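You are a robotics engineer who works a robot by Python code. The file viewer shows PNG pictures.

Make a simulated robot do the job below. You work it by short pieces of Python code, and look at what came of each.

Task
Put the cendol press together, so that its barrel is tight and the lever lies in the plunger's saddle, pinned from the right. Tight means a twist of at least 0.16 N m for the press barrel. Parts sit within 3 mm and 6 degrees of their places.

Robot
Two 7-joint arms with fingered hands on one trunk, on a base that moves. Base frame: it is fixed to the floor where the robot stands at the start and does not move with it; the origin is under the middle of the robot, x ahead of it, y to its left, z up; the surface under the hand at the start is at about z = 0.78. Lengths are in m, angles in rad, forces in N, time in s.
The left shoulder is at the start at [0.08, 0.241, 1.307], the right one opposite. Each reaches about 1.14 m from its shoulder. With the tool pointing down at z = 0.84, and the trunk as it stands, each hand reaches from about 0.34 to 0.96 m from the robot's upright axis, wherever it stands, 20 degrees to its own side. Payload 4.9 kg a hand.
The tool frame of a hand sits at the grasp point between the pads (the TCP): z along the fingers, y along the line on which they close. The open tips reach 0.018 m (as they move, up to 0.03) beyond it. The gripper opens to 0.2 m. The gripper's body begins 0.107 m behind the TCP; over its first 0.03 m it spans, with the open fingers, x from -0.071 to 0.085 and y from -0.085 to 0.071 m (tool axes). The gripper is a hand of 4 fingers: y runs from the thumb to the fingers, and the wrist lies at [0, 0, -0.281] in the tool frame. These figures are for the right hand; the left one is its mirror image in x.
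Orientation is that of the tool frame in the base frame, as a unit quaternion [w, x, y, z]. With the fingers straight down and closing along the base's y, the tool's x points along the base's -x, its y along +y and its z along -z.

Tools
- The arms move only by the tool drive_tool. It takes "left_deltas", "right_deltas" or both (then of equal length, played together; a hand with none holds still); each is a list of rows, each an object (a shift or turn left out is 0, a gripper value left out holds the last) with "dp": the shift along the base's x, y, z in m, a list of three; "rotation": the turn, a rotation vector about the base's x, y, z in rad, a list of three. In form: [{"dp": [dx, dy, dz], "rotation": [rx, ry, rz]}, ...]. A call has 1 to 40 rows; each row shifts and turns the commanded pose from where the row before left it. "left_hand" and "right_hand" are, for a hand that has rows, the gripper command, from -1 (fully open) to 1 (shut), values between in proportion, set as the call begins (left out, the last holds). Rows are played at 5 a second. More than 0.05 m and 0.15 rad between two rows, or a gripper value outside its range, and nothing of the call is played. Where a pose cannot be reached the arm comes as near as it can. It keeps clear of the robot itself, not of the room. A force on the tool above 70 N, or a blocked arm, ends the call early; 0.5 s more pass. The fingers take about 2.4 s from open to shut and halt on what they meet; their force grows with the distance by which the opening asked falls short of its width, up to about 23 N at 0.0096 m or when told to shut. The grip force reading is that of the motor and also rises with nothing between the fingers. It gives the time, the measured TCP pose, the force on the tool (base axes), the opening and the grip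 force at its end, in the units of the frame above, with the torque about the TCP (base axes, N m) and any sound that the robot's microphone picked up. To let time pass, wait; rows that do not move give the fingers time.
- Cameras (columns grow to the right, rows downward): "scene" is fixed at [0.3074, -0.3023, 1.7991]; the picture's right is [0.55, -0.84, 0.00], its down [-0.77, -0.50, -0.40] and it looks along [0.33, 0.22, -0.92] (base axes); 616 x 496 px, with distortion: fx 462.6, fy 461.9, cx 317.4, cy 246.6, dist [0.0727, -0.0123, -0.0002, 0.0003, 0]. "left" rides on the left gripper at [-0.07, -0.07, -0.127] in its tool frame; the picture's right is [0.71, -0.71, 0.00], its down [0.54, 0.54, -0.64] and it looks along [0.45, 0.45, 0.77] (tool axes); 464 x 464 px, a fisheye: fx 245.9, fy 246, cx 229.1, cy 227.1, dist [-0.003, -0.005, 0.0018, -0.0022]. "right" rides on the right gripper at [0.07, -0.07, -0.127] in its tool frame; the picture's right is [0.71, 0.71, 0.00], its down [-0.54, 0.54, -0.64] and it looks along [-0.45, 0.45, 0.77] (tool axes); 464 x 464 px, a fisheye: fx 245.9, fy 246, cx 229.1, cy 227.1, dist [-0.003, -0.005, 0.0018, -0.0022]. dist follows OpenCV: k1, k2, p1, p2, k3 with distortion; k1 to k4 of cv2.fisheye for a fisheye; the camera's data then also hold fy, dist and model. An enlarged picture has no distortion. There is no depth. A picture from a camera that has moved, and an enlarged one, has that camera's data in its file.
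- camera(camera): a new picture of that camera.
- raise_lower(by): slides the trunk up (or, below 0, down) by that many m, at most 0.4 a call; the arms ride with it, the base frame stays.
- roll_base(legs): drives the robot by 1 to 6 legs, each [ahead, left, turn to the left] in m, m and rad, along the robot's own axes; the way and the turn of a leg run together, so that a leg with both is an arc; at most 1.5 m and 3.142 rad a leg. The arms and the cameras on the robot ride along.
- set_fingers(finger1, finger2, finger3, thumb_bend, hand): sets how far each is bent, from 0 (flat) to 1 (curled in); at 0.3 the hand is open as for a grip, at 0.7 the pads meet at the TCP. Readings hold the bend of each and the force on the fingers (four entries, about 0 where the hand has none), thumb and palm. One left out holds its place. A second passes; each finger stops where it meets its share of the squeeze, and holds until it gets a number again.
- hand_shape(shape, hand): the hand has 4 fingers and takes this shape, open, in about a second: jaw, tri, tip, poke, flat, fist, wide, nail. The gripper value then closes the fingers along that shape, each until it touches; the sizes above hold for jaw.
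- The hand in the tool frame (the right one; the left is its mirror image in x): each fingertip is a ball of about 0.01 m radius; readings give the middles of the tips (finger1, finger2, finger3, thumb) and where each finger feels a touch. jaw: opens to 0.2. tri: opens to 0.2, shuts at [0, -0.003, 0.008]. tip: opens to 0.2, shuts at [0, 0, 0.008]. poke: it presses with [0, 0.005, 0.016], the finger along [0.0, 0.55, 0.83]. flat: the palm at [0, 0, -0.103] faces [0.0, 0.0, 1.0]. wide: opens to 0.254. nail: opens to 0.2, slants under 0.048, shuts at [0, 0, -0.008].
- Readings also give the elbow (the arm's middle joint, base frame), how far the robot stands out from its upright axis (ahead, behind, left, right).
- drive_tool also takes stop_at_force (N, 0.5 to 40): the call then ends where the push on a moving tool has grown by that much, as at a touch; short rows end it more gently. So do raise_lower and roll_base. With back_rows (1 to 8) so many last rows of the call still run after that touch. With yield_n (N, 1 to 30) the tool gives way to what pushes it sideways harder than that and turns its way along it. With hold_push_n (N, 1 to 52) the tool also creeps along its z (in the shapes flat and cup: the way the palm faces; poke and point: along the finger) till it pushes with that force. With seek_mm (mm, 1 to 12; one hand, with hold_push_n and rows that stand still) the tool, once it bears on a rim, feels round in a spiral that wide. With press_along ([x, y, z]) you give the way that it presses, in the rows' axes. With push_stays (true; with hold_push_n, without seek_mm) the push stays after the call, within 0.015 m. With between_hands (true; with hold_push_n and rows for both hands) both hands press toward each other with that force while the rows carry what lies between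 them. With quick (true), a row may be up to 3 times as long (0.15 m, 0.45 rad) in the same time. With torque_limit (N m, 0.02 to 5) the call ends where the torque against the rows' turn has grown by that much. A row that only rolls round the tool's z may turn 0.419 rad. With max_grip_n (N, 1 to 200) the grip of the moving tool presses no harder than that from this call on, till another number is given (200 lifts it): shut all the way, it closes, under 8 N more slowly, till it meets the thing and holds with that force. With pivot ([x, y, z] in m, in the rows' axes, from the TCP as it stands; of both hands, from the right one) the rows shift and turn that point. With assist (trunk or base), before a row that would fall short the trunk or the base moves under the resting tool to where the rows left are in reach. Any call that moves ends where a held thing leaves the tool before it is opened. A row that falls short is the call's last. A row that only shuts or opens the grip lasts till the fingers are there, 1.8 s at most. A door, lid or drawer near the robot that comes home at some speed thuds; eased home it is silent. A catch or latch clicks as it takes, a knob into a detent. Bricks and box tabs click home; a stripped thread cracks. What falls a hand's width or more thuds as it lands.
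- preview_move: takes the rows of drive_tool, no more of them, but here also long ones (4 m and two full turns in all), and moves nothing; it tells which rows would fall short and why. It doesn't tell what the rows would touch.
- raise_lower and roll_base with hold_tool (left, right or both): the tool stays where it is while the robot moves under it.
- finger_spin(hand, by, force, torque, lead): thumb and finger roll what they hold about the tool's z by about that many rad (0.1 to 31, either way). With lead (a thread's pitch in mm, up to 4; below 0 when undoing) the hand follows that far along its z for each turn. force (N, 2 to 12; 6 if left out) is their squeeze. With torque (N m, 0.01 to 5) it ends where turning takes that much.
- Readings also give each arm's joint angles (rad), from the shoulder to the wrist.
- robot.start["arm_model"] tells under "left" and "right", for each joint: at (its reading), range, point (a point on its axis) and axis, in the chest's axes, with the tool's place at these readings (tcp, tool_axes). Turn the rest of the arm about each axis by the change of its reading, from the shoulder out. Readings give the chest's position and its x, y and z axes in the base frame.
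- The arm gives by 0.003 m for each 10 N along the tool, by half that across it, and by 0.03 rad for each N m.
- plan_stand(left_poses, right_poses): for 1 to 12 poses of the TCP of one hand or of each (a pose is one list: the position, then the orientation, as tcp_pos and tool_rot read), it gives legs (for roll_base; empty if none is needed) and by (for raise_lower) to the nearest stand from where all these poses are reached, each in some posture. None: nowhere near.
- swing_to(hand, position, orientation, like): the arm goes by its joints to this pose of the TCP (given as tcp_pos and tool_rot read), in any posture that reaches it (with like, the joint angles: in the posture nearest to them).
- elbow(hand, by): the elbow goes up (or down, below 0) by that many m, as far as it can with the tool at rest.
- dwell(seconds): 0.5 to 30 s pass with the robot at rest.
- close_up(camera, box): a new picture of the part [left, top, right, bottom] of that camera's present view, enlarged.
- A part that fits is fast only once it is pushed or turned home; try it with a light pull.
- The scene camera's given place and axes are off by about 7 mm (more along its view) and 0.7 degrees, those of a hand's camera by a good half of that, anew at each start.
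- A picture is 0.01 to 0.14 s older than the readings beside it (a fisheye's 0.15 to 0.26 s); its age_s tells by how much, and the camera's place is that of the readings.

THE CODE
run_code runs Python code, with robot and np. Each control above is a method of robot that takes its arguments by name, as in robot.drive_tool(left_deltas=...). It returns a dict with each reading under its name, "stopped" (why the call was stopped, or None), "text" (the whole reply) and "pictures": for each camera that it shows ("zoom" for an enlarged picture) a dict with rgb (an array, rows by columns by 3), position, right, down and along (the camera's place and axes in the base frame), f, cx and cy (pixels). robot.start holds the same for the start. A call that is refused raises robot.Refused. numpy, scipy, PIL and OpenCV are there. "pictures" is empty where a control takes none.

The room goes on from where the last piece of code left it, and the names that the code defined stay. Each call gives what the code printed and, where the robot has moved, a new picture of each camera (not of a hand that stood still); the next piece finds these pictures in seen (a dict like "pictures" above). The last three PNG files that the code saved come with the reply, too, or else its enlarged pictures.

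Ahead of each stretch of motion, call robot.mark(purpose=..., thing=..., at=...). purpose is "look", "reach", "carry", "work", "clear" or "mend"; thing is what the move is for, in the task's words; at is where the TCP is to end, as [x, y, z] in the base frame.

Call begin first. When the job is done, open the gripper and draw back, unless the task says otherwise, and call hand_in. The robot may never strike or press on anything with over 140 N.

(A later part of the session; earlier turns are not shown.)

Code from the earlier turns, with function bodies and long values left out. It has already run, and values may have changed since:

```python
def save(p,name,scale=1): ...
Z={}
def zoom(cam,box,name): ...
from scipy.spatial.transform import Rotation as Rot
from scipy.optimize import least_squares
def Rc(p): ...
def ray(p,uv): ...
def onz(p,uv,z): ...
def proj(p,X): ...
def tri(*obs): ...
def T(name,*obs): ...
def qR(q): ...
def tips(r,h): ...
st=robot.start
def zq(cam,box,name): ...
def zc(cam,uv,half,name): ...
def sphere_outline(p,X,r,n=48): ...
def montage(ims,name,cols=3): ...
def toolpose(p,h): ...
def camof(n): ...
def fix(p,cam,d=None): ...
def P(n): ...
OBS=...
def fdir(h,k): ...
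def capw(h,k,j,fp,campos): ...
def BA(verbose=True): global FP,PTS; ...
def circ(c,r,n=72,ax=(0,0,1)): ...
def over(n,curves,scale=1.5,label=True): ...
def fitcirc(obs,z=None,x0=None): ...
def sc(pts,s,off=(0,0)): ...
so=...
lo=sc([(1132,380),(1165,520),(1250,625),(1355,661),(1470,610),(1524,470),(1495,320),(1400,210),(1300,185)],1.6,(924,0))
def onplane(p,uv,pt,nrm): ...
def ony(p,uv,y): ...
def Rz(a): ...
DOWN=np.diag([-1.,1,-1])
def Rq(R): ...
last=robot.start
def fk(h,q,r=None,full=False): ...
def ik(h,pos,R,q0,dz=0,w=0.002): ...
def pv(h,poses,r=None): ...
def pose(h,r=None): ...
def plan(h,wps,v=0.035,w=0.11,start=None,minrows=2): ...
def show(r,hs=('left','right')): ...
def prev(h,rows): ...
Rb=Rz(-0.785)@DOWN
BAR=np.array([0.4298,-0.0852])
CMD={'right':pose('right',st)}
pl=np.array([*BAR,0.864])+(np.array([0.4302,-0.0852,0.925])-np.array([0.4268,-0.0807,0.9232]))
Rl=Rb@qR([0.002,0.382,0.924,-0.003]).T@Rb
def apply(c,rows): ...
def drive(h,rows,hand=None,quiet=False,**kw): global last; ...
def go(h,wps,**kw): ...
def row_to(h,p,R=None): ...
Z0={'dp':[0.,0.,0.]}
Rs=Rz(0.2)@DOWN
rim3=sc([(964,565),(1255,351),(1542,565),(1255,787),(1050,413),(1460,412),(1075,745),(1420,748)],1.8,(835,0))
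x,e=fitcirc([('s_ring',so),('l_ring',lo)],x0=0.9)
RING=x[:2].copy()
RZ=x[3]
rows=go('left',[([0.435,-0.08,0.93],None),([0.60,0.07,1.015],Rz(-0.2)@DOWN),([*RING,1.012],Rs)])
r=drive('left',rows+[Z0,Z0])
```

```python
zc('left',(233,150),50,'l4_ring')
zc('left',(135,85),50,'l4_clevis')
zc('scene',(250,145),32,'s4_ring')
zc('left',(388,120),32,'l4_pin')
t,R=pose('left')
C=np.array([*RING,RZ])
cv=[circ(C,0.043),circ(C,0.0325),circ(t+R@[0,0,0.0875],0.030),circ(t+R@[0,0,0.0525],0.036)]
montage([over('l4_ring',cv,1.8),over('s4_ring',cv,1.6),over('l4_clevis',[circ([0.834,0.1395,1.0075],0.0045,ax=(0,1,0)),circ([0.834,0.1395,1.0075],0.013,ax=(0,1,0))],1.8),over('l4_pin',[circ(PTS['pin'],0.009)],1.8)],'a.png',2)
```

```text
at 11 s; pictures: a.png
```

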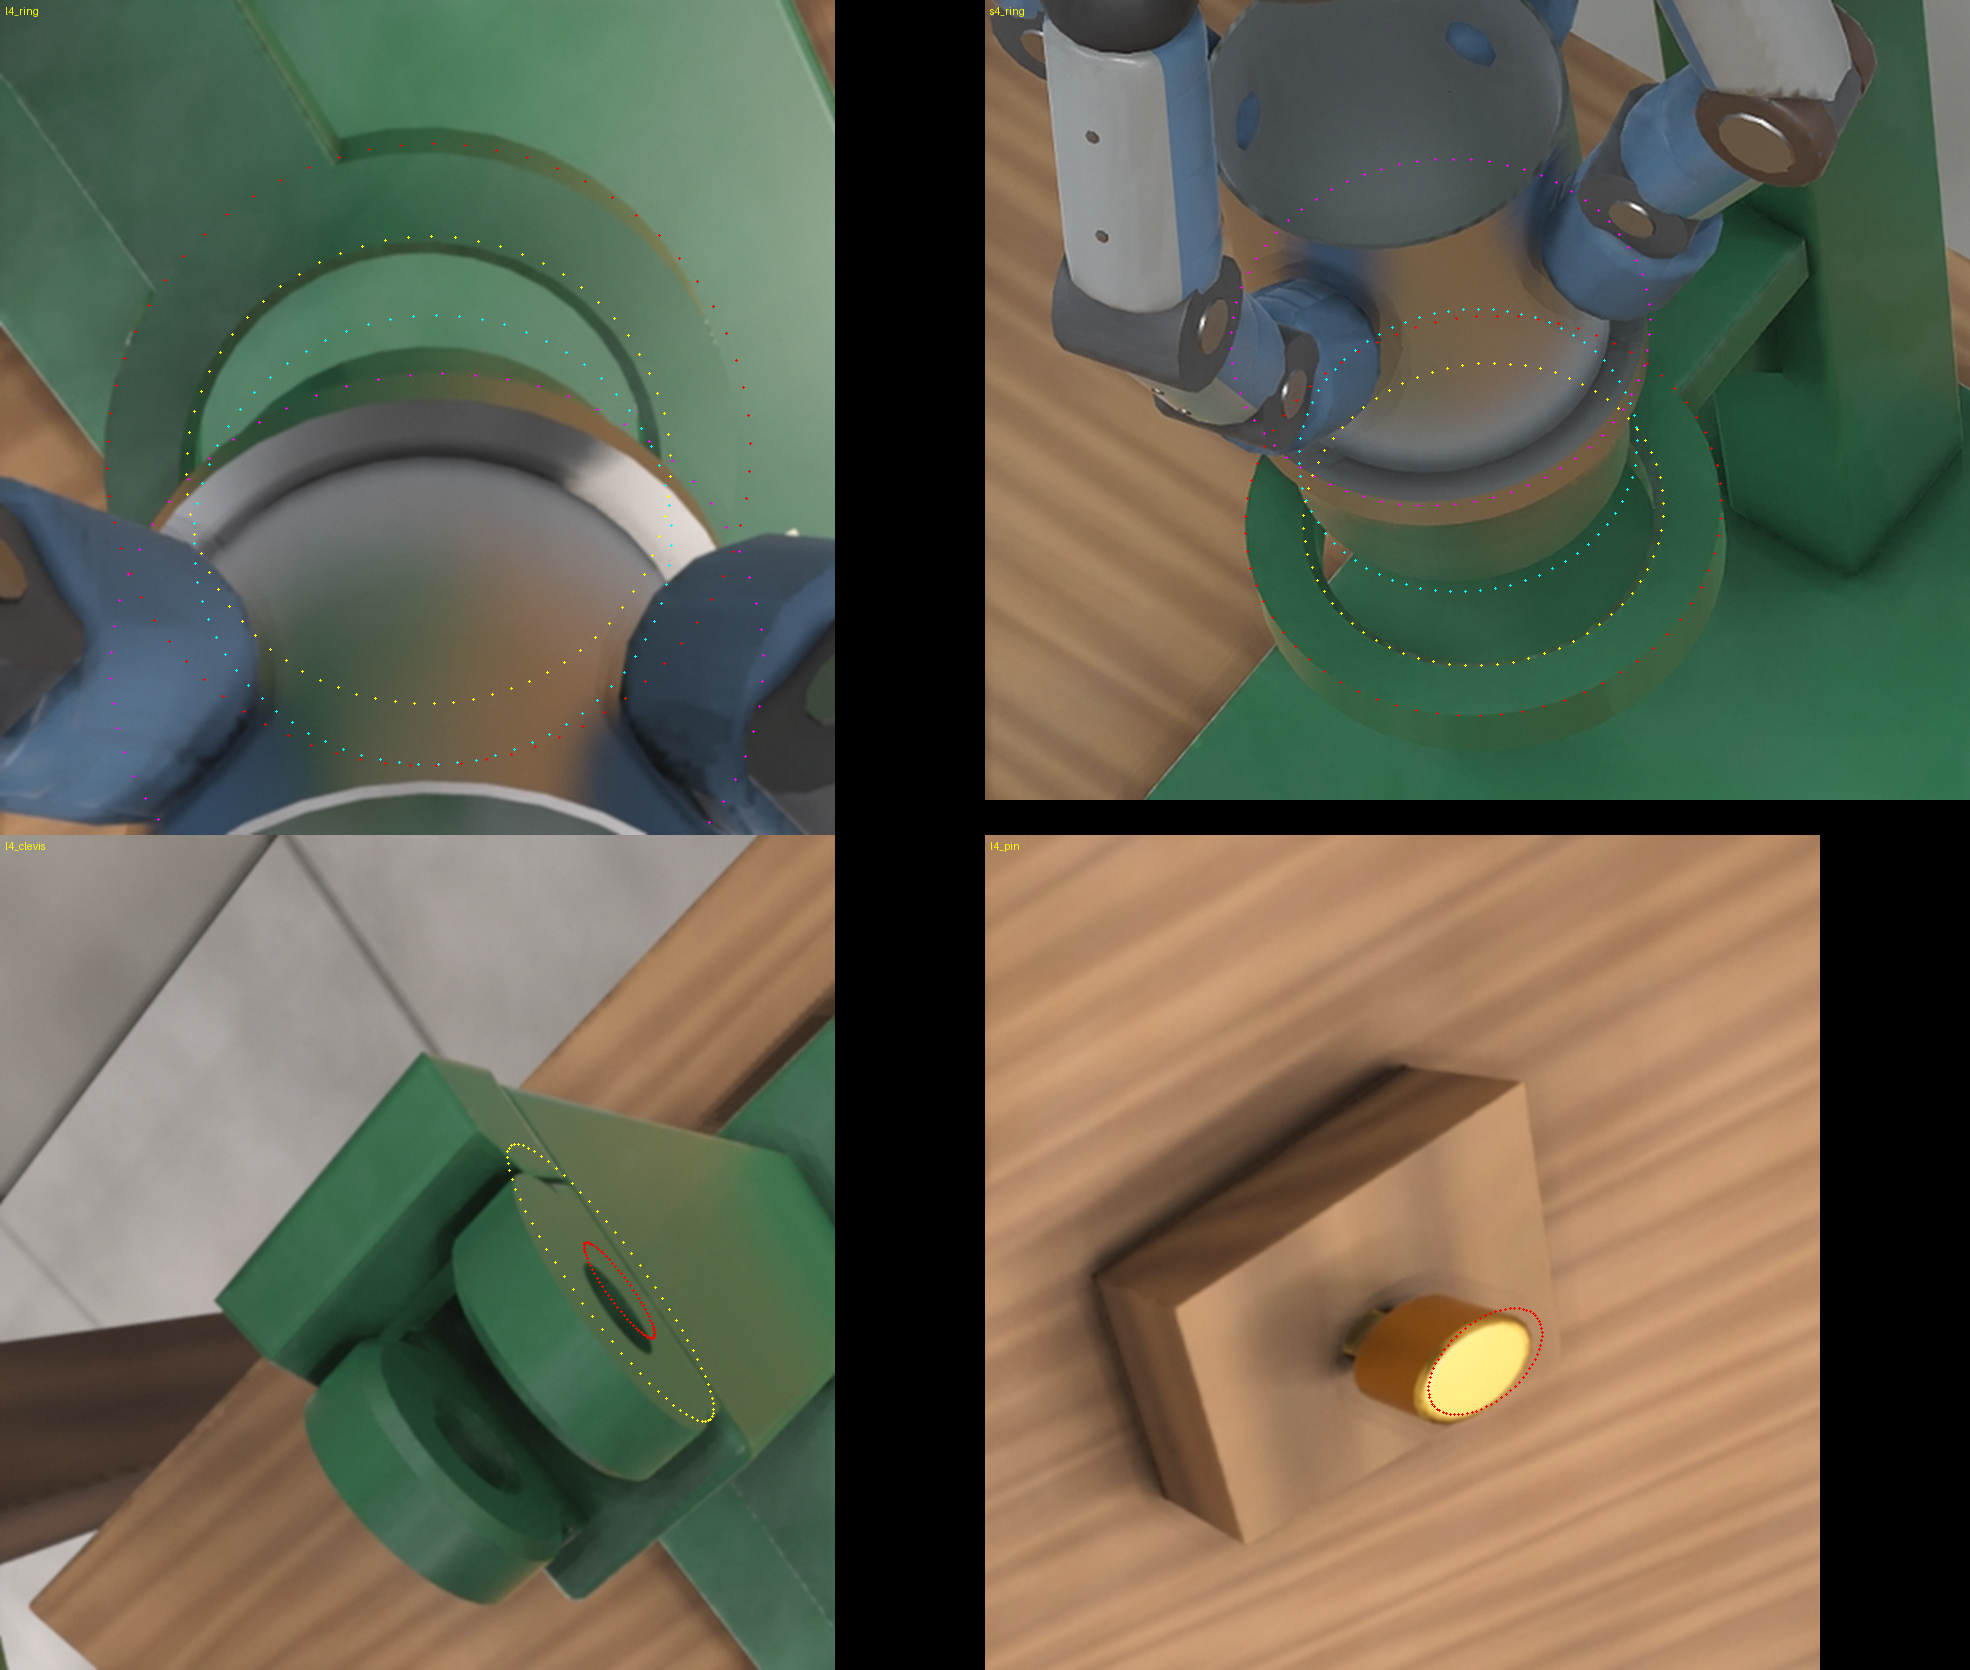

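```python
zc('left',(235,205),65,'l4_barrel')
def circres(p,uvs,c,ax,r):
    ax=np.array(ax,float);ax/=np.linalg.norm(ax)
    return [np.linalg.norm(onplane(p,uv,c,ax)-c)-r for uv in uvs]
fl3=sc([(1030,135),(1130,62),(1255,37),(1380,66),(1475,152)],1.8,(835,0))
print('flange at grasp',fitcirc([('l3_barrel',fl3)],z=0.8135))
for n in ['l3_barrel','l4_barrel']:
    print(toolpose(Z[n],'left')[0],Rot.from_matrix(toolpose(Z[n],'left')[1]@DOWN.T).as_rotvec())
def tcv(n,h='left'):
    t,R=toolpose(Z[n],h)
    return [circ(t+R@[0,0,z],r,ax=R[:,2]) for z,r in [(-0.0075,0.03),(0.0525,0.036),(0.0875,0.03)]]
montage([over('l3_barrel',tcv('l3_barrel'),2),over('l4_barrel',tcv('l4_barrel'),2)],'a.png',2)
```

```text
flange at grasp (array([ 0.4308, -0.0865,  0.0355]), array([ 0.081 , -0.1306, -0.0469,  0.1875, -0.0911]))
[ 0.4297 -0.0858  0.864 ] [ 0.0021 -0.0063 -0.7844]
[0.7321 0.1567 1.0131] [-0.0024 -0.0039  0.2027]
at 11 s; pictures: a.png
```

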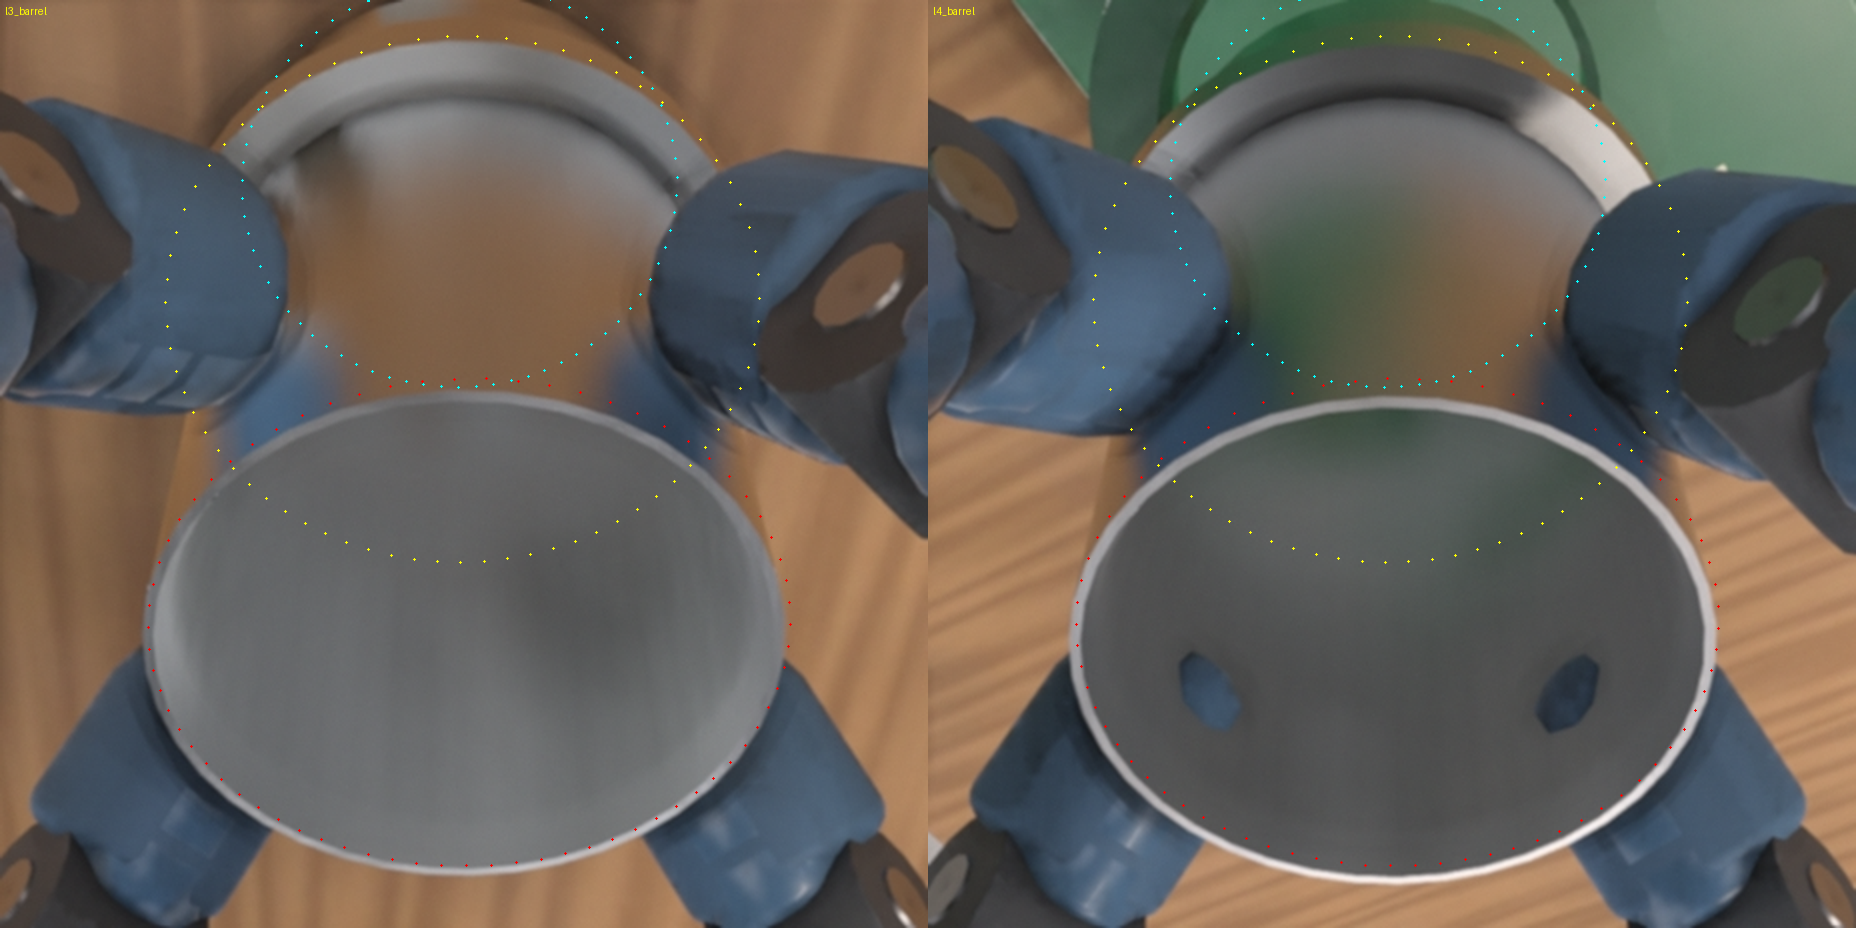

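```python
o=robot.camera(camera='left'); print(o['text']); print(toolpose(o['pictures']['left'],'left')[0],toolpose(seen['left'],'left')[0],toolpose(r['pictures']['left'],'left')[0])
ri=sc([(181,470),(200,375),(300,275),(425,241),(550,278),(640,370),(662,455)],1.8)
ro=sc([(105,470),(120,360),(153,290),(340,162),(430,152),(560,185),(670,262),(725,360),(740,450)],1.8)
print(fitcirc([('l4_ring',ri)],z=RZ)); print(fitcirc([('l4_ring',ro)],z=RZ))
so2=sc([(1105,1195),(1390,956),(1375,1416),(1652,1170),(1200,1022),(1180,1350),(1570,1345)],1.5,(924,835))
print(fitcirc([('l4_ring',ro),('s_ring2',so2)],x0=RZ))
```

```text
taken
Traceback (most recent call last):
  File "code25", line 2, in <module>
    o=robot.camera(camera='left'); print(o['text']); print(toolpose(o['pictures']['left'],'left')[0],toolpose(seen['left'],'left')[0],toolpose(r['pictures']['left'],'left')[0])
                                                                                                                                               ~~~~~~~~~~~~~^^^^^^^^
KeyError: 'left'
at 11 s; pictures: none, as the robot has not moved
```

```python
print(toolpose(o['pictures']['left'],'left')[0],toolpose(seen['left'],'left')[0])
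ri=sc([(181,470),(200,375),(300,275),(425,241),(550,278),(640,370),(662,455)],1.8)
ro=sc([(105,470),(120,360),(153,290),(340,162),(430,152),(560,185),(670,262),(725,360),(740,450)],1.8)
print(fitcirc([('l4_ring',ri)],z=RZ)); print(fitcirc([('l4_ring',ro)],z=RZ))
so2=sc([(1105,1195),(1390,956),(1375,1416),(1652,1170),(1200,1022),(1180,1350),(1570,1345)],1.5,(924,835))
print(fitcirc([('l4_ring',ro),('s_ring2',so2)],x0=RZ))
# barrel flange in scene, relative to the ring
fs=sc([(1440,500),(1330,483),(1560,462),(1625,395),(1645,330)],1.6,(985,0))
print(fitcirc([('s4_ring',fs)],z=1.0131-0.0515))
```

```text
[0.7321 0.1567 1.0131] [0.7321 0.1567 1.0131]
(array([0.7343, 0.1564, 0.0325]), array([-0.2266,  0.3638, -0.1358,  0.0422, -0.1905,  0.188 , -0.0412]))
(array([0.7343, 0.1564, 0.0427]), array([-0.2954,  0.075 ,  0.3693,  0.0327, -0.0623, -0.4196,  0.187 ,  0.1187, -0.0055]))
(array([0.7344, 0.1561, 0.0427, 0.9053]), array([ 0.0621,  0.1816,  0.3173, -0.3609, -0.5182, -0.8832, -0.1708, -0.0735, -0.0178, -0.1232,  0.4207,  0.2453,  0.5921, -0.1751, -0.4265,
        0.9302]))
(array([0.7341, 0.1567, 0.0362]), array([-0.1573,  0.0769,  0.0728,  0.0838, -0.0763]))
at 11 s; pictures: none, as the robot has not moved
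```

```python
tgt=RING+[0.001,-0.0003]
rows=[row_to('left',[*tgt,1.005])]+[{'dp':[0,0,-0.005]}]*9
r=drive('left',rows,stop_at_force=5)
```

```text
t 13.4 stopped stopped in row 10 (left hand): the force on the tool changed by as much as was asked; the commanded pose now lies on the row's line, as far along as the tool got
left {'tcp_pos': [0.7346, 0.155, 0.9699], 'tool_rot': [0.002, -0.101, 0.995, -0.001], 'contact_force': [-2.8, 1.3, 0.8], 'moment': [-0.04, 0.0, -0.04], 'grip_width': 0.0552, 'grasp_force': 22.8, 'shape': 'jaw', 'bend': [0.6, 0.6, 0.6, 0.59], 'finger forces': [20.2, 21.4, 21.2, 0.1, 21.5, 0.0], 'fingertips': [[-0.036, -0.0001, 0.0075], [-0.0005, 0.0363, 0.0072], [0.0364, -0.0001, 0.0067], [0.0007, -0.036, 0.0076]], 'touch': [[-0.0299, -0.0011, 0.0068], [-0.0001, 0.0303, 0.0065], [0.0303, 0.0001, 0.0072], [0.0013, -0.0287, 0.0086]], 'joint angles': [0.642, 1.454, -1.553, 1.614, 1.449, -1.588, 2.742]}
{"left joints allow a turn about the tool's z of": [5.585, -0.175], 'chest position': [0.0062, -0.0011, 1.3007], 'stopped in row 10 (left hand)': "the force on the tool changed by as much as was asked; the commanded pose now lies on the row's line, as far along as the tool got"}
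meas-cmd mm [0. 0. 0.] rot [0. 0. 0.]
at 13 s; pictures: scene, left
```

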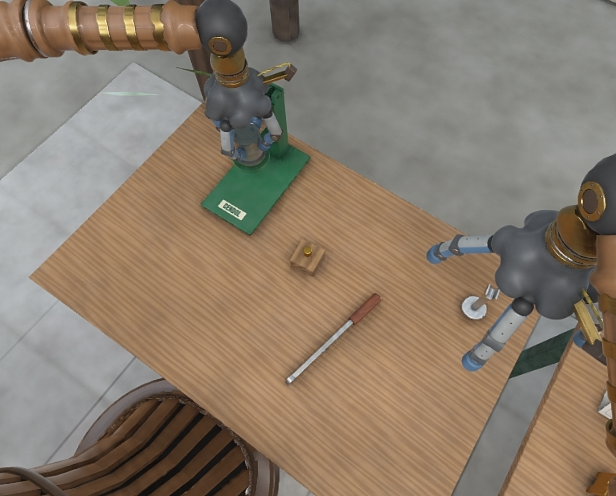

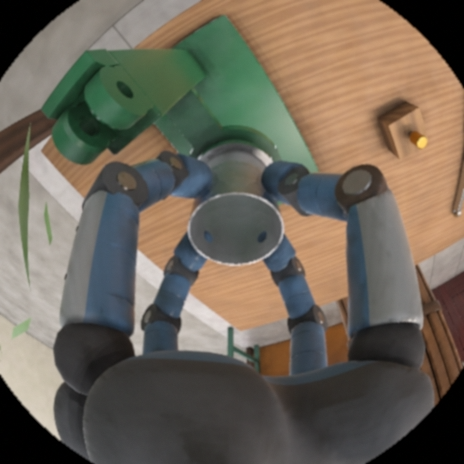

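```python
zc('scene',(251,152),26,'s5_ring')
zc('left',(105,100),62,'l5_clevis')
zc('left',(233,160),50,'l5_ring')
zc('left',(405,130),32,'l5_pin')
print(toolpose(Z['l5_ring'],'left'))
montage([over('s5_ring',[],1.6),over('l5_ring',[],1.8),over('l5_clevis',[circ([0.834,0.1395,1.0075],0.0045,ax=(0,1,0)),circ([0.834,0.1395,1.0075],0.013,ax=(0,1,0))],1.8),over('l5_pin',[circ(PTS['pin'],0.009)],1.8)],'a.png',2)
```

```text
(array([0.7342, 0.1551, 0.9694]), array([[-0.9796, -0.2007,  0.0041],
       [-0.2007,  0.9797,  0.0001],
       [-0.0041, -0.0007, -1.    ]]))
at 13 s; pictures: a.png
```

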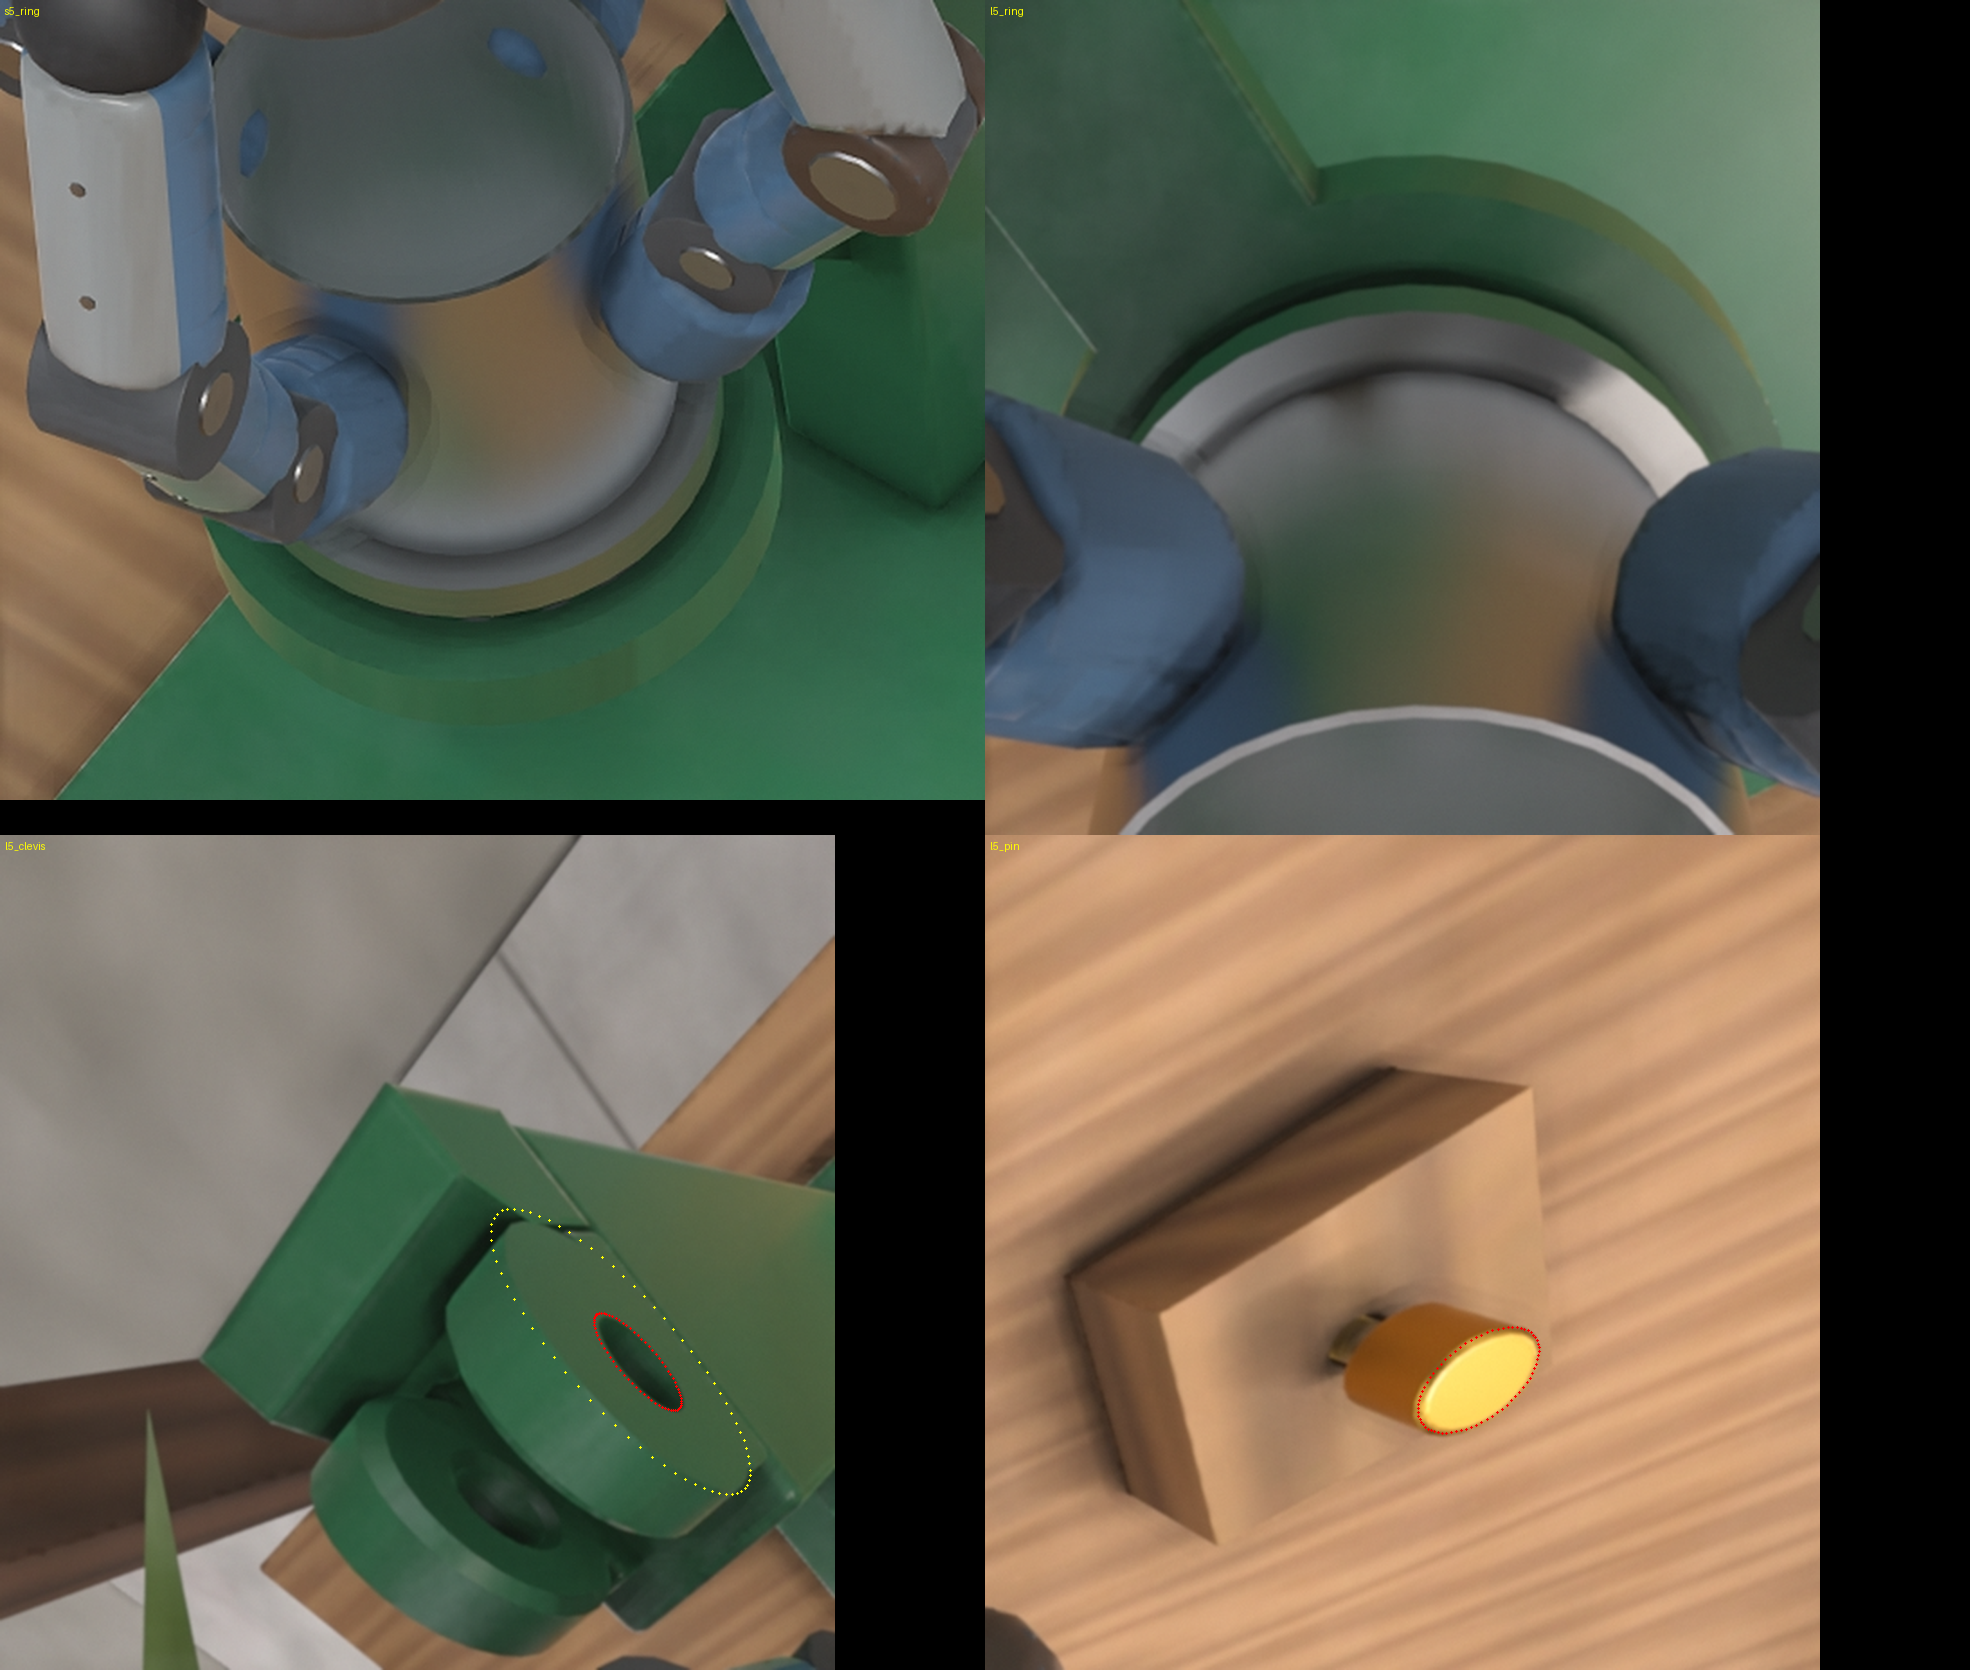

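```python
t,R=toolpose(Z['l5_ring'],'left'); p=P('s5_ring')
for k,uv,w in [(3,(852,185),0.0115),(3,(707,267),0.0101),(2,(217,403),0.011),(2,(309,473),0.0101)]:
    d=fdir('left',k); s=R@np.cross([0,0,1],d); s*=np.sign((p['position']-t)@s)
    X=onplane(p,sc([uv],1.6)[0],t+w*s,s); l=R.T@(X-t); print(k,'r',l@d,'z',l[2],'world z',X[2])
```

```text
3 r 0.0738965308491326 z -0.048796172564802925 world z 1.0181693350371863
3 r 0.04887688070119221 z -0.01601957170151907 world z 0.9853813621967716
2 r 0.07215814886022537 z -0.04787342106192885 world z 1.0169572932484894
2 r 0.05626930818756979 z -0.009513744135760619 world z 0.9786616906057325
at 13 s; pictures: none, as the robot has not moved
```

```python
robot.mark(purpose='work',thing='press barrel',at=[0.7345,0.155,0.966])
rows=[{'rotation':[0,0,-a]} for a in [0.05,0.09]+[0.13]*36+[0.09,0.05]]
print(prev('left',rows))
r=drive('left',rows,hold_push_n=4,torque_limit=0.14,max_grip_n=6)
print(r['text'][:600])
def yaw(h): 
    R=pose(h)[1]@DOWN.T; return np.arctan2(R[1,0],R[0,0])
print(yaw('left'))
```

```text
every row is in reach
t 21.7 stopped None
left {'tcp_pos': [0.7345, 0.1543, 0.9693], 'tool_rot': [0.0, -0.69, 0.724, 0.001], 'contact_force': [0.7, 2.2, 2.9], 'moment': [-0.01, -0.04, 0.04], 'grip_width': 0.0555, 'grasp_force': 6.2, 'shape': 'jaw', 'bend': [0.59, 0.59, 0.59, 0.59], 'finger forces': [5.5, 4.5, 4.2, 0.0, 6.1, 0.1], 'fingertips': [[-0.0378, -0.0009, 0.0079], [0.0006, 0.0367, 0.0072], [0.0371, -0.0013, 0.0079], [0.0, -0.0366, 0.0078]], 'touch': [[-0.0304, -0.0003, 0.0084], [-0.001, 0.0306, 0.008], [0.0289, 0.0003, 0.0076], [0.0016, -0.0297, 0.0081]], 'joint angles': [0.639, 1.452, -1.553, 1.607, 1.45, -1.593, -2.224]}
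{"left joints allow a turn about the tool's z of": [0.698, -5.236], 'chest position': [0.0063, -0.0009, 1.3007]}
meas-cmd mm [0. 0. 0.] rot [0. 0. 0.]
time_s: 21.7
left_tcp_pos: [0.7345, 0.1543, 0.9693]
left_tool_rot: [0.0, -0.69, 0.724, 0.001]
left_contact_force: [0.7, 2.2, 2.9]
left_moment: [-0.01, -0.04, 0.04]
left_grip_width: 0.0555
left_grasp_force: 6.2
left_shape: jaw
left_bend: [0.59, 0.59, 0.59, 0.59]
left_finger forces: [5.5, 4.5, 4.2, 0.0, 6.1, 0.1]
left_fingertips: [[-0.0378, -0.0009, 0.0079], [0.0006, 0.0367, 0.0072], [0.0371, -0.0013, 0.0079], [0.0, -0.0366, 0.0078]]
left_touch: [[-0.0304, -0.0003, 0.0084], [-0.001, 0.0306, 0.008], [0.0289, 0.0003, 0.0076], [0.0016, -0.0297, 0.0081]]
left_joint angles: [0.639, 1.452, -1.553, 1.6
1.5227140699141513
at 22 s; pictures: scene, left
```

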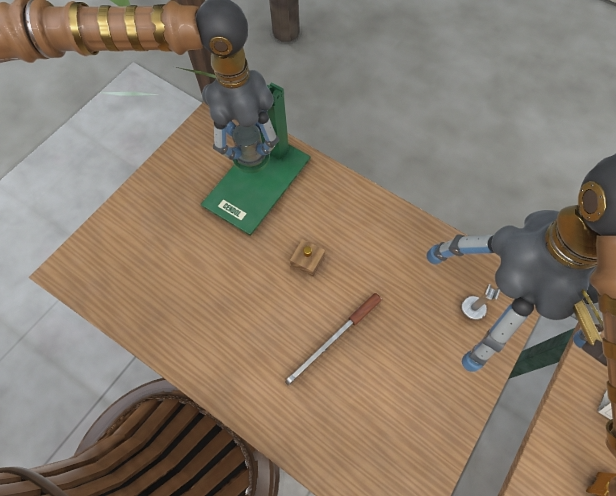

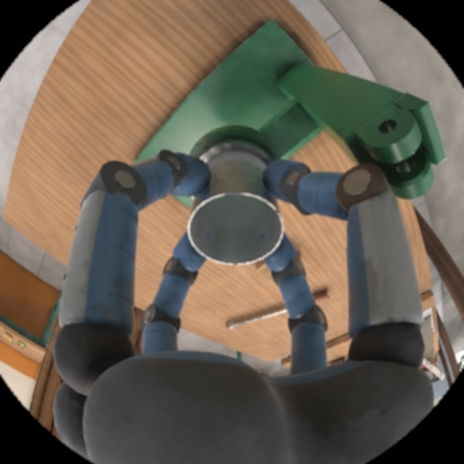

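```python
zc('scene',(251,152),26,'s6_ring')
zc('left',(392,140),60,'l6_clevis')
zc('left',(233,160),50,'l6_ring')
print(toolpose(Z['l6_ring'],'left'))
montage([over('s5_ring',[],1.5),over('s6_ring',[],1.5),over('l6_clevis',[circ([0.834,0.1712,1.0075],0.0045,ax=(0,1,0)),circ([0.834,0.1712,1.0075],0.013,ax=(0,1,0))],1.8),over('l6_ring',[],1.8)],'a.png',2)
```

```text
(array([0.7339, 0.1552, 0.9683]), array([[-0.0482, -0.9988, -0.0019],
       [-0.9988,  0.0482,  0.0035],
       [-0.0034,  0.002 , -1.    ]]))
at 22 s; pictures: a.png
```

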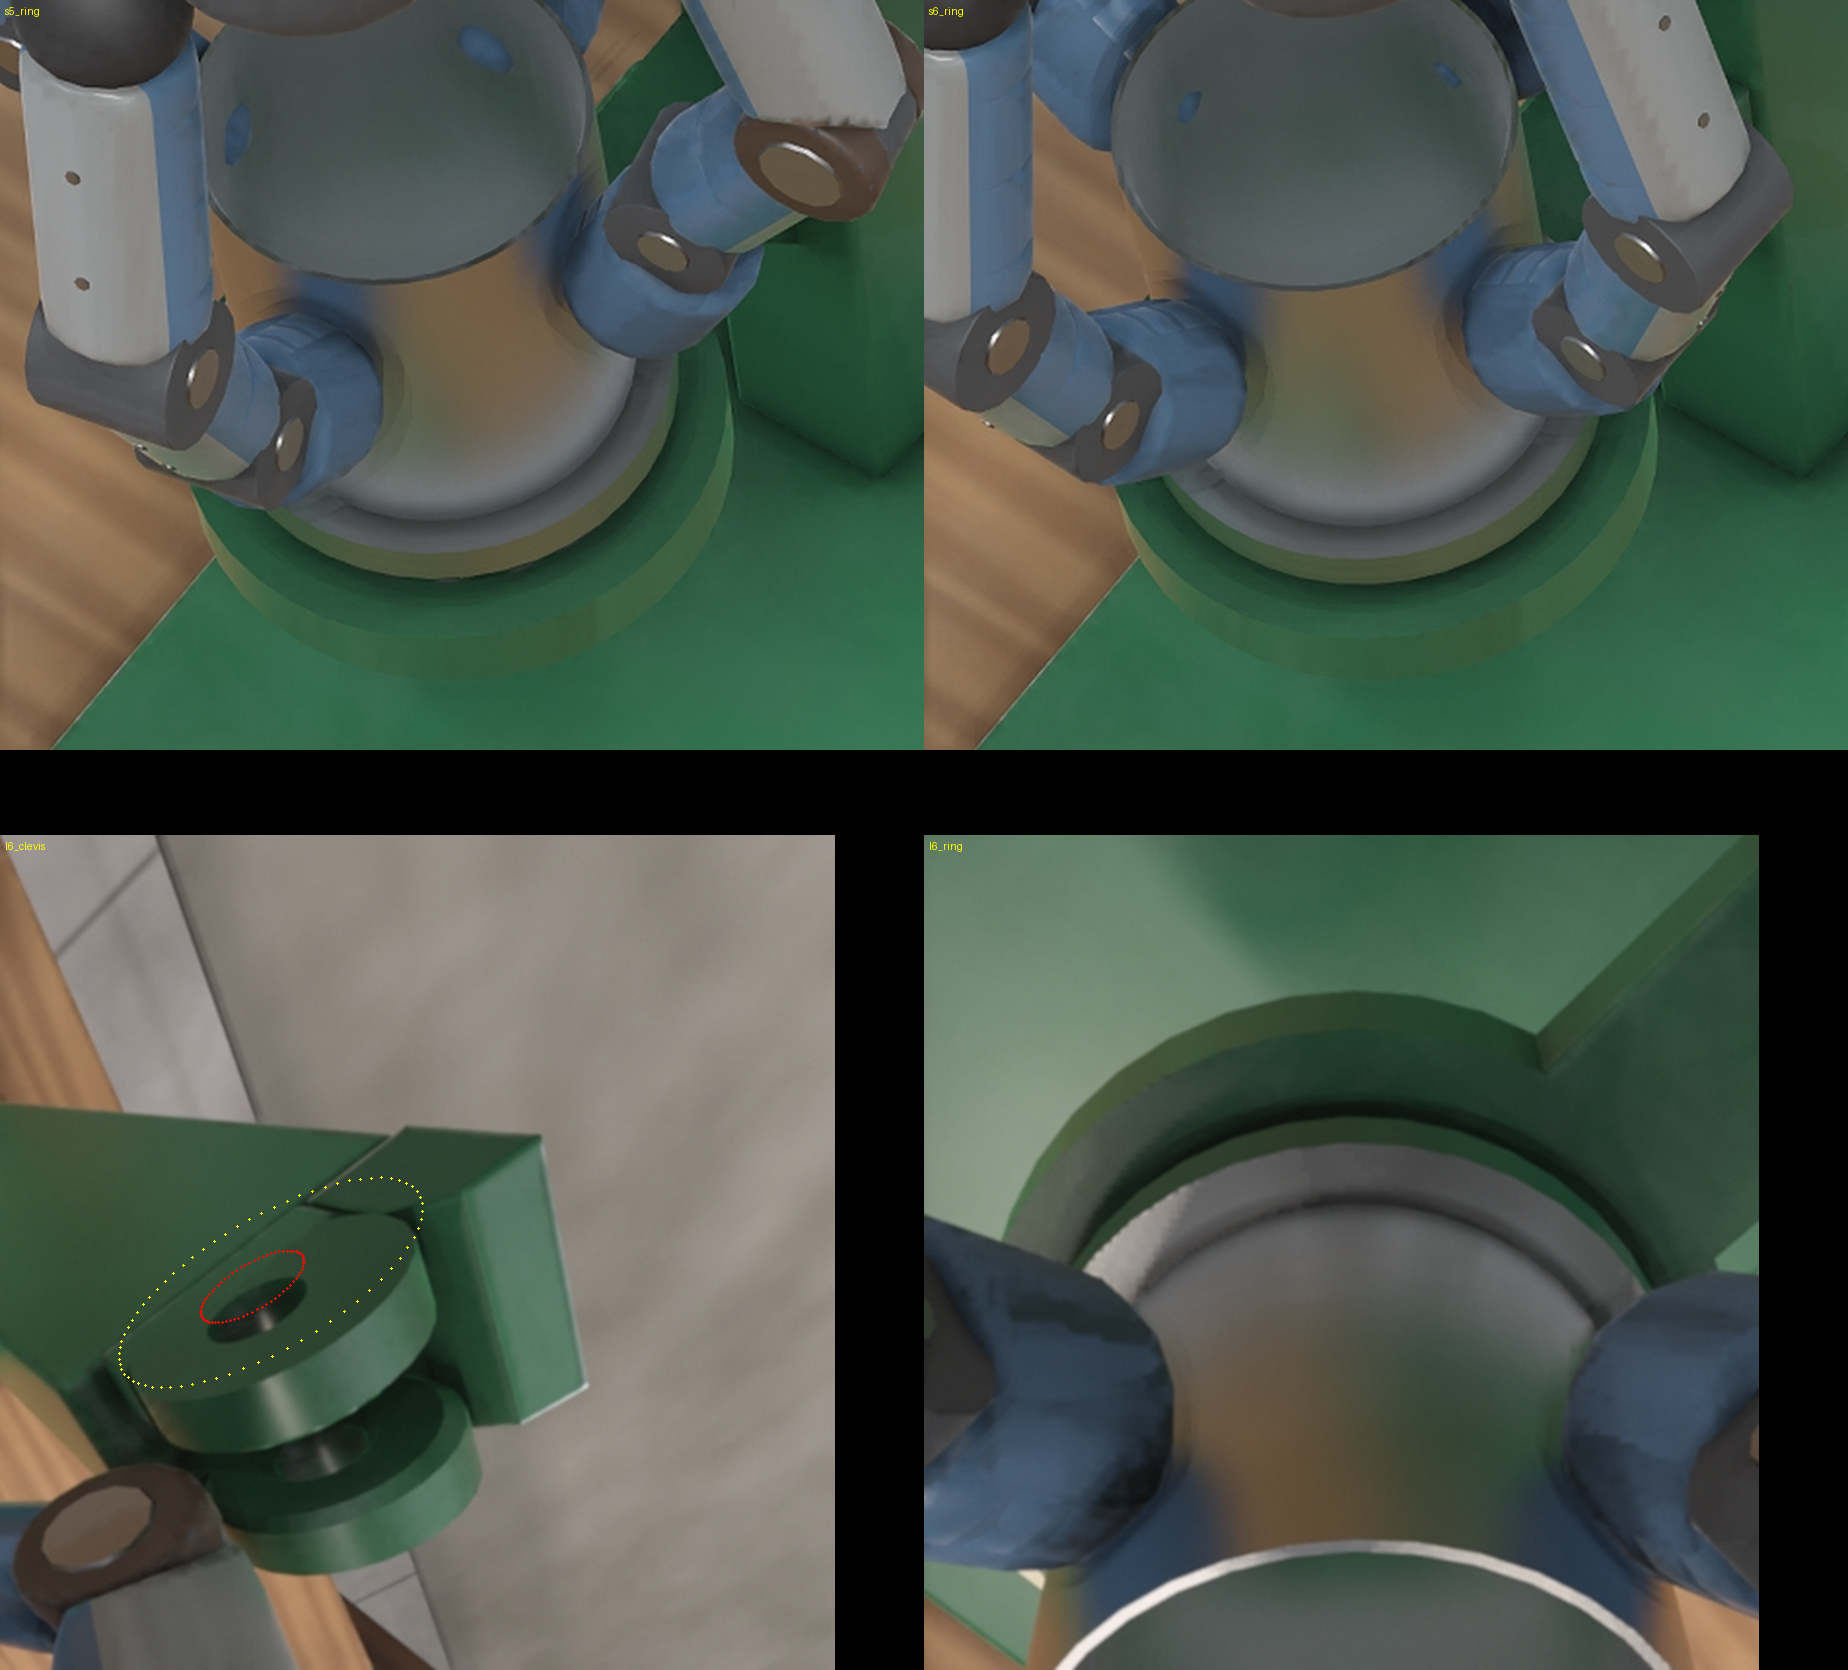

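```python
def zfit(n,uvs,c,r):
    f=lambda z:[np.linalg.norm(onz(P(n),uv,z[0])[:2]-c)-r for uv in uvs]
    s=least_squares(f,[0.91],x_scale=.001); return s.x[0],s.fun*1000
for n,off,a,b,c in [('s5_ring',0,(440,552),(443,578),(450,636)),('s6_ring',924,(1364,557),(1367,583),(1374,636))]:
    print(n,zfit(n,sc([a],1.5,(off,0)),RING,0.036),zfit(n,sc([b],1.5,(off,0)),RING,0.036),zfit(n,sc([c],1.5,(off,0)),RING,0.0428))
o5=lambda uv:('l5_clevis',sc([uv],1.8,(0,835))[0]); o6=lambda uv:('l6_clevis',sc([uv],1.8,(0,835))[0])
OBS['bsRtf']+= [o5((388,1083)),o6((587,1385))]
OBS['bsLtf']+= [o5((203,1358)),o6((541,1136))]
OBS['holeR']+= [o5((638,1362))]
OBS['holeL']=[o6((258,1310)),o6((258,1310))]
OBS.pop('holeL')
OBS['bsRb']=[('s_clevis2',sc([(696,311)],1.5)[0]),o5((499,1111))]
OBS['pin'].append(('l5_pin',sc([(1478,1382)],1.8,(985,835))[0]))
OBS['blkB'].append(('l5_pin',sc([(1531,1087)],1.8,(985,835))[0]))
OBS['blkA'].append(('l5_pin',sc([(1160,1314)],1.8,(985,835))[0]))
OBS['blkD'].append(('l5_pin',sc([(1218,1545)],1.8,(985,835))[0]))
BA()
print('holeL',ony(P('l6_clevis'),o6((258,1310))[1],PTS['bsLtf'][1]))
```

```text
s5_ring (np.float64(0.9198255000876768), array([0.])) (np.float64(0.9126558211598974), array([0.])) (np.float64(0.9069035559573598), array([0.]))
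s6_ring (np.float64(0.9184594440937338), array([0.])) (np.float64(0.9112686175336349), array([0.])) (np.float64(0.9069035559573598), array([0.]))
cost 45.39665676633592 215 99
{'scene': array([-0.0037,  0.0016,  0.0033, -0.0055,  0.006 , -0.0011]), 'left': array([-0.0038, -0.0042,  0.0007, -0.0035, -0.0028, -0.0097]), 'right': array([ 0.0008,  0.0019, -0.0064,  0.0013,  0.0038,  0.0029])}
[0.0012 0.0015 0.003  0.0009 0.0014 0.0006 0.0002 0.0021 0.0025 0.001  0.0008 0.0008 0.0003 0.0021 0.0026 0.001  0.0009 0.0011]
[[ 0.1067  0.0102 -0.017 ]
 [ 0.0931  0.011  -0.0561]
 [ 0.0931  0.0113 -0.0563]]
blkA [ 0.6567 -0.0359  0.8117] [0.3955 0.3997 3.3249]
blkB [ 0.6623 -0.0953  0.8116] [0.3811 0.3756 3.3114]
blkC [ 0.6027 -0.1011  0.8118] [0.4784 0.4062 3.3228]
blkD [ 0.5978 -0.0413  0.8117] [0.4339 0.4213 3.3165]
blkCb [ 0.6035 -0.101   0.778 ] [0.6288 0.4855 3.3982]
pin [ 0.6301 -0.0684  0.8413] [0.3463 0.3395 3.3084]
labFL [0.6454 0.1896 0.7934] [0.4934 0.5457 3.4344]
labFR [0.6456 0.1195 0.7934] [0.4783 0.4926 3.4319]
labNR [0.6236 0.1195 0.7934] [0.4801 0.4985 3.4313]
labNL [0.6233 0.1895 0.7934] [0.4878 0.5387 3.4266]
tabNL [0.2514 0.4373 0.7771] [0.7599 1.0463 3.5472]
bsRtf [0.8542 0.1379 1.0136] [0.4208 0.3044 3.3301]
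bsLtf [0.8545 0.1686 1.0133] [0.3084 0.1649 3.3092]
holeR [0.8344 0.1392 1.007 ] [0.2932 0.3879 3.4144]
plLn [ 0.7209 -0.4325  0.909 ] [1.3091 0.4947 4.213 ]
plLf [ 0.7449 -0.4294  0.9087] [1.3938 0.4971 4.1874]
plRn [ 0.723  -0.4548  0.9106] [1.3844 0.46   4.3286]
plD [ 0.7351 -0.4427  0.7888] [1.5783 0.5686 4.972 ]
jL [ 0.3924 -0.187   0.7987] [0.3388 0.3548 3.4576]
jR [ 0.3904 -0.196   0.7985] [0.3334 0.3675 3.458 ]
bh1 [ 0.4413 -0.0693  0.7827] [0.3486 1.1607 4.4139]
bh2 [ 0.4314 -0.0649  0.7816] [0.3104 1.1015 4.256 ]
bh3 [ 0.421  -0.0672  0.7823] [0.2994 1.0437 4.1824]
bsRb [0.8558 0.1392 0.995 ] [0.8492 0.8165 3.9433]
  big ('blkA', 'r_pin') [0.8376 2.0146]
  big ('blkC', 'l_pin') [-0.4344  2.1893]
  big ('bsRtf', 'l_clevis') [-2.1806 -3.1116]
  big ('bsRtf', 'l5_clevis') [ 2.9527 -0.3931]
  big ('bsRtf', 'l6_clevis') [-1.6544 -6.6172]
  big ('bsLtf', 'l_clevis') [-4.4951 -2.8427]
  big ('left3_0', 'left_tip3') [0.1093 3.2881]
holeL [0.834  0.1686 1.0084]
at 22 s; pictures: none, as the robot has not moved
```

```python
def roll_rows(total,step,ease=(0.4,0.75)):
    n=int(np.ceil(abs(total)/step-2*sum(ease)))+2*len(ease)
    w=np.array(list(ease)+[1.]*(n-2*len(ease))+list(ease[::-1])); w=w/w.sum()*total
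    return [{'rotation':[0.,0.,float(a)]} for a in w]
r=drive('left',roll_rows(-0.6,0.15),hold_push_n=4,torque_limit=0.14)
def rewind(total,zg):
    p=CMD['left'][0]
    rows=[Z0,row_to('left',[0.7346,0.1551,zg+0.008])]+roll_rows(total,0.41,ease=(0.5,))+[{'dp':[0,0,-0.008]}]
    return drive('left',rows,hand=0.325)
if r['stopped'] is None:
    r=rewind(5.65,0.973)
```

```text
t 23.3 stopped None
left {'tcp_pos': [0.7345, 0.1541, 0.9689], 'tool_rot': [-0.001, -0.447, 0.894, 0.002], 'contact_force': [1.6, -0.1, 3.1], 'moment': [-0.01, 0.01, 0.04], 'grip_width': 0.056, 'grasp_force': 6.5, 'shape': 'jaw', 'bend': [0.59, 0.59, 0.59, 0.59], 'finger forces': [5.7, 4.7, 5.0, 0.0, 6.5, 0.0], 'fingertips': [[-0.0378, -0.0009, 0.0079], [0.0006, 0.0367, 0.0072], [0.0371, 0.0004, 0.0077], [0.0, -0.0366, 0.0078]], 'touch': [[-0.0296, -0.0009, 0.0079], [-0.001, 0.03, 0.0083], [0.029, -0.0002, 0.0079], [0.0009, -0.0296, 0.0087]], 'joint angles': [0.639, 1.454, -1.555, 1.609, 1.45, -1.592, -2.817]}
{"left joints allow a turn about the tool's z of": [0.175, -5.934], 'chest position': [0.0067, -0.0013, 1.3007]}
meas-cmd mm [0. 0. 0.] rot [0. 0. 0.]
t 28.4 stopped None
left {'tcp_pos': [0.7338, 0.1574, 0.9714], 'tool_rot': [0.002, -0.146, 0.989, 0.0], 'contact_force': [0.4, -0.3, -0.2], 'moment': [-0.04, -0.07, 0.0], 'grip_width': 0.0667, 'grasp_force': 0.1, 'shape': 'jaw', 'bend': [0.57, 0.57, 0.57, 0.57], 'finger forces': [0.0, 0.0, 0.0, 0.0, 0.1, 0.0], 'fingertips': [[-0.0424, -0.0007, 0.0078], [-0.0001, 0.0436, 0.0077], [0.0423, -0.0001, 0.0076], [0.0001, -0.0433, 0.0079]], 'joint angles': [0.613, 1.232, -1.309, 1.616, 1.227, -1.829, 2.777]}
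{"left joints allow a turn about the tool's z of": [5.76, -0.349], 'chest position': [0.0067, -0.0024, 1.3009]}
meas-cmd mm [-0.8  2.3 -1.6] rot [-0.0037 -0.0053 -0.001 ]
at 28 s; pictures: scene, left
```

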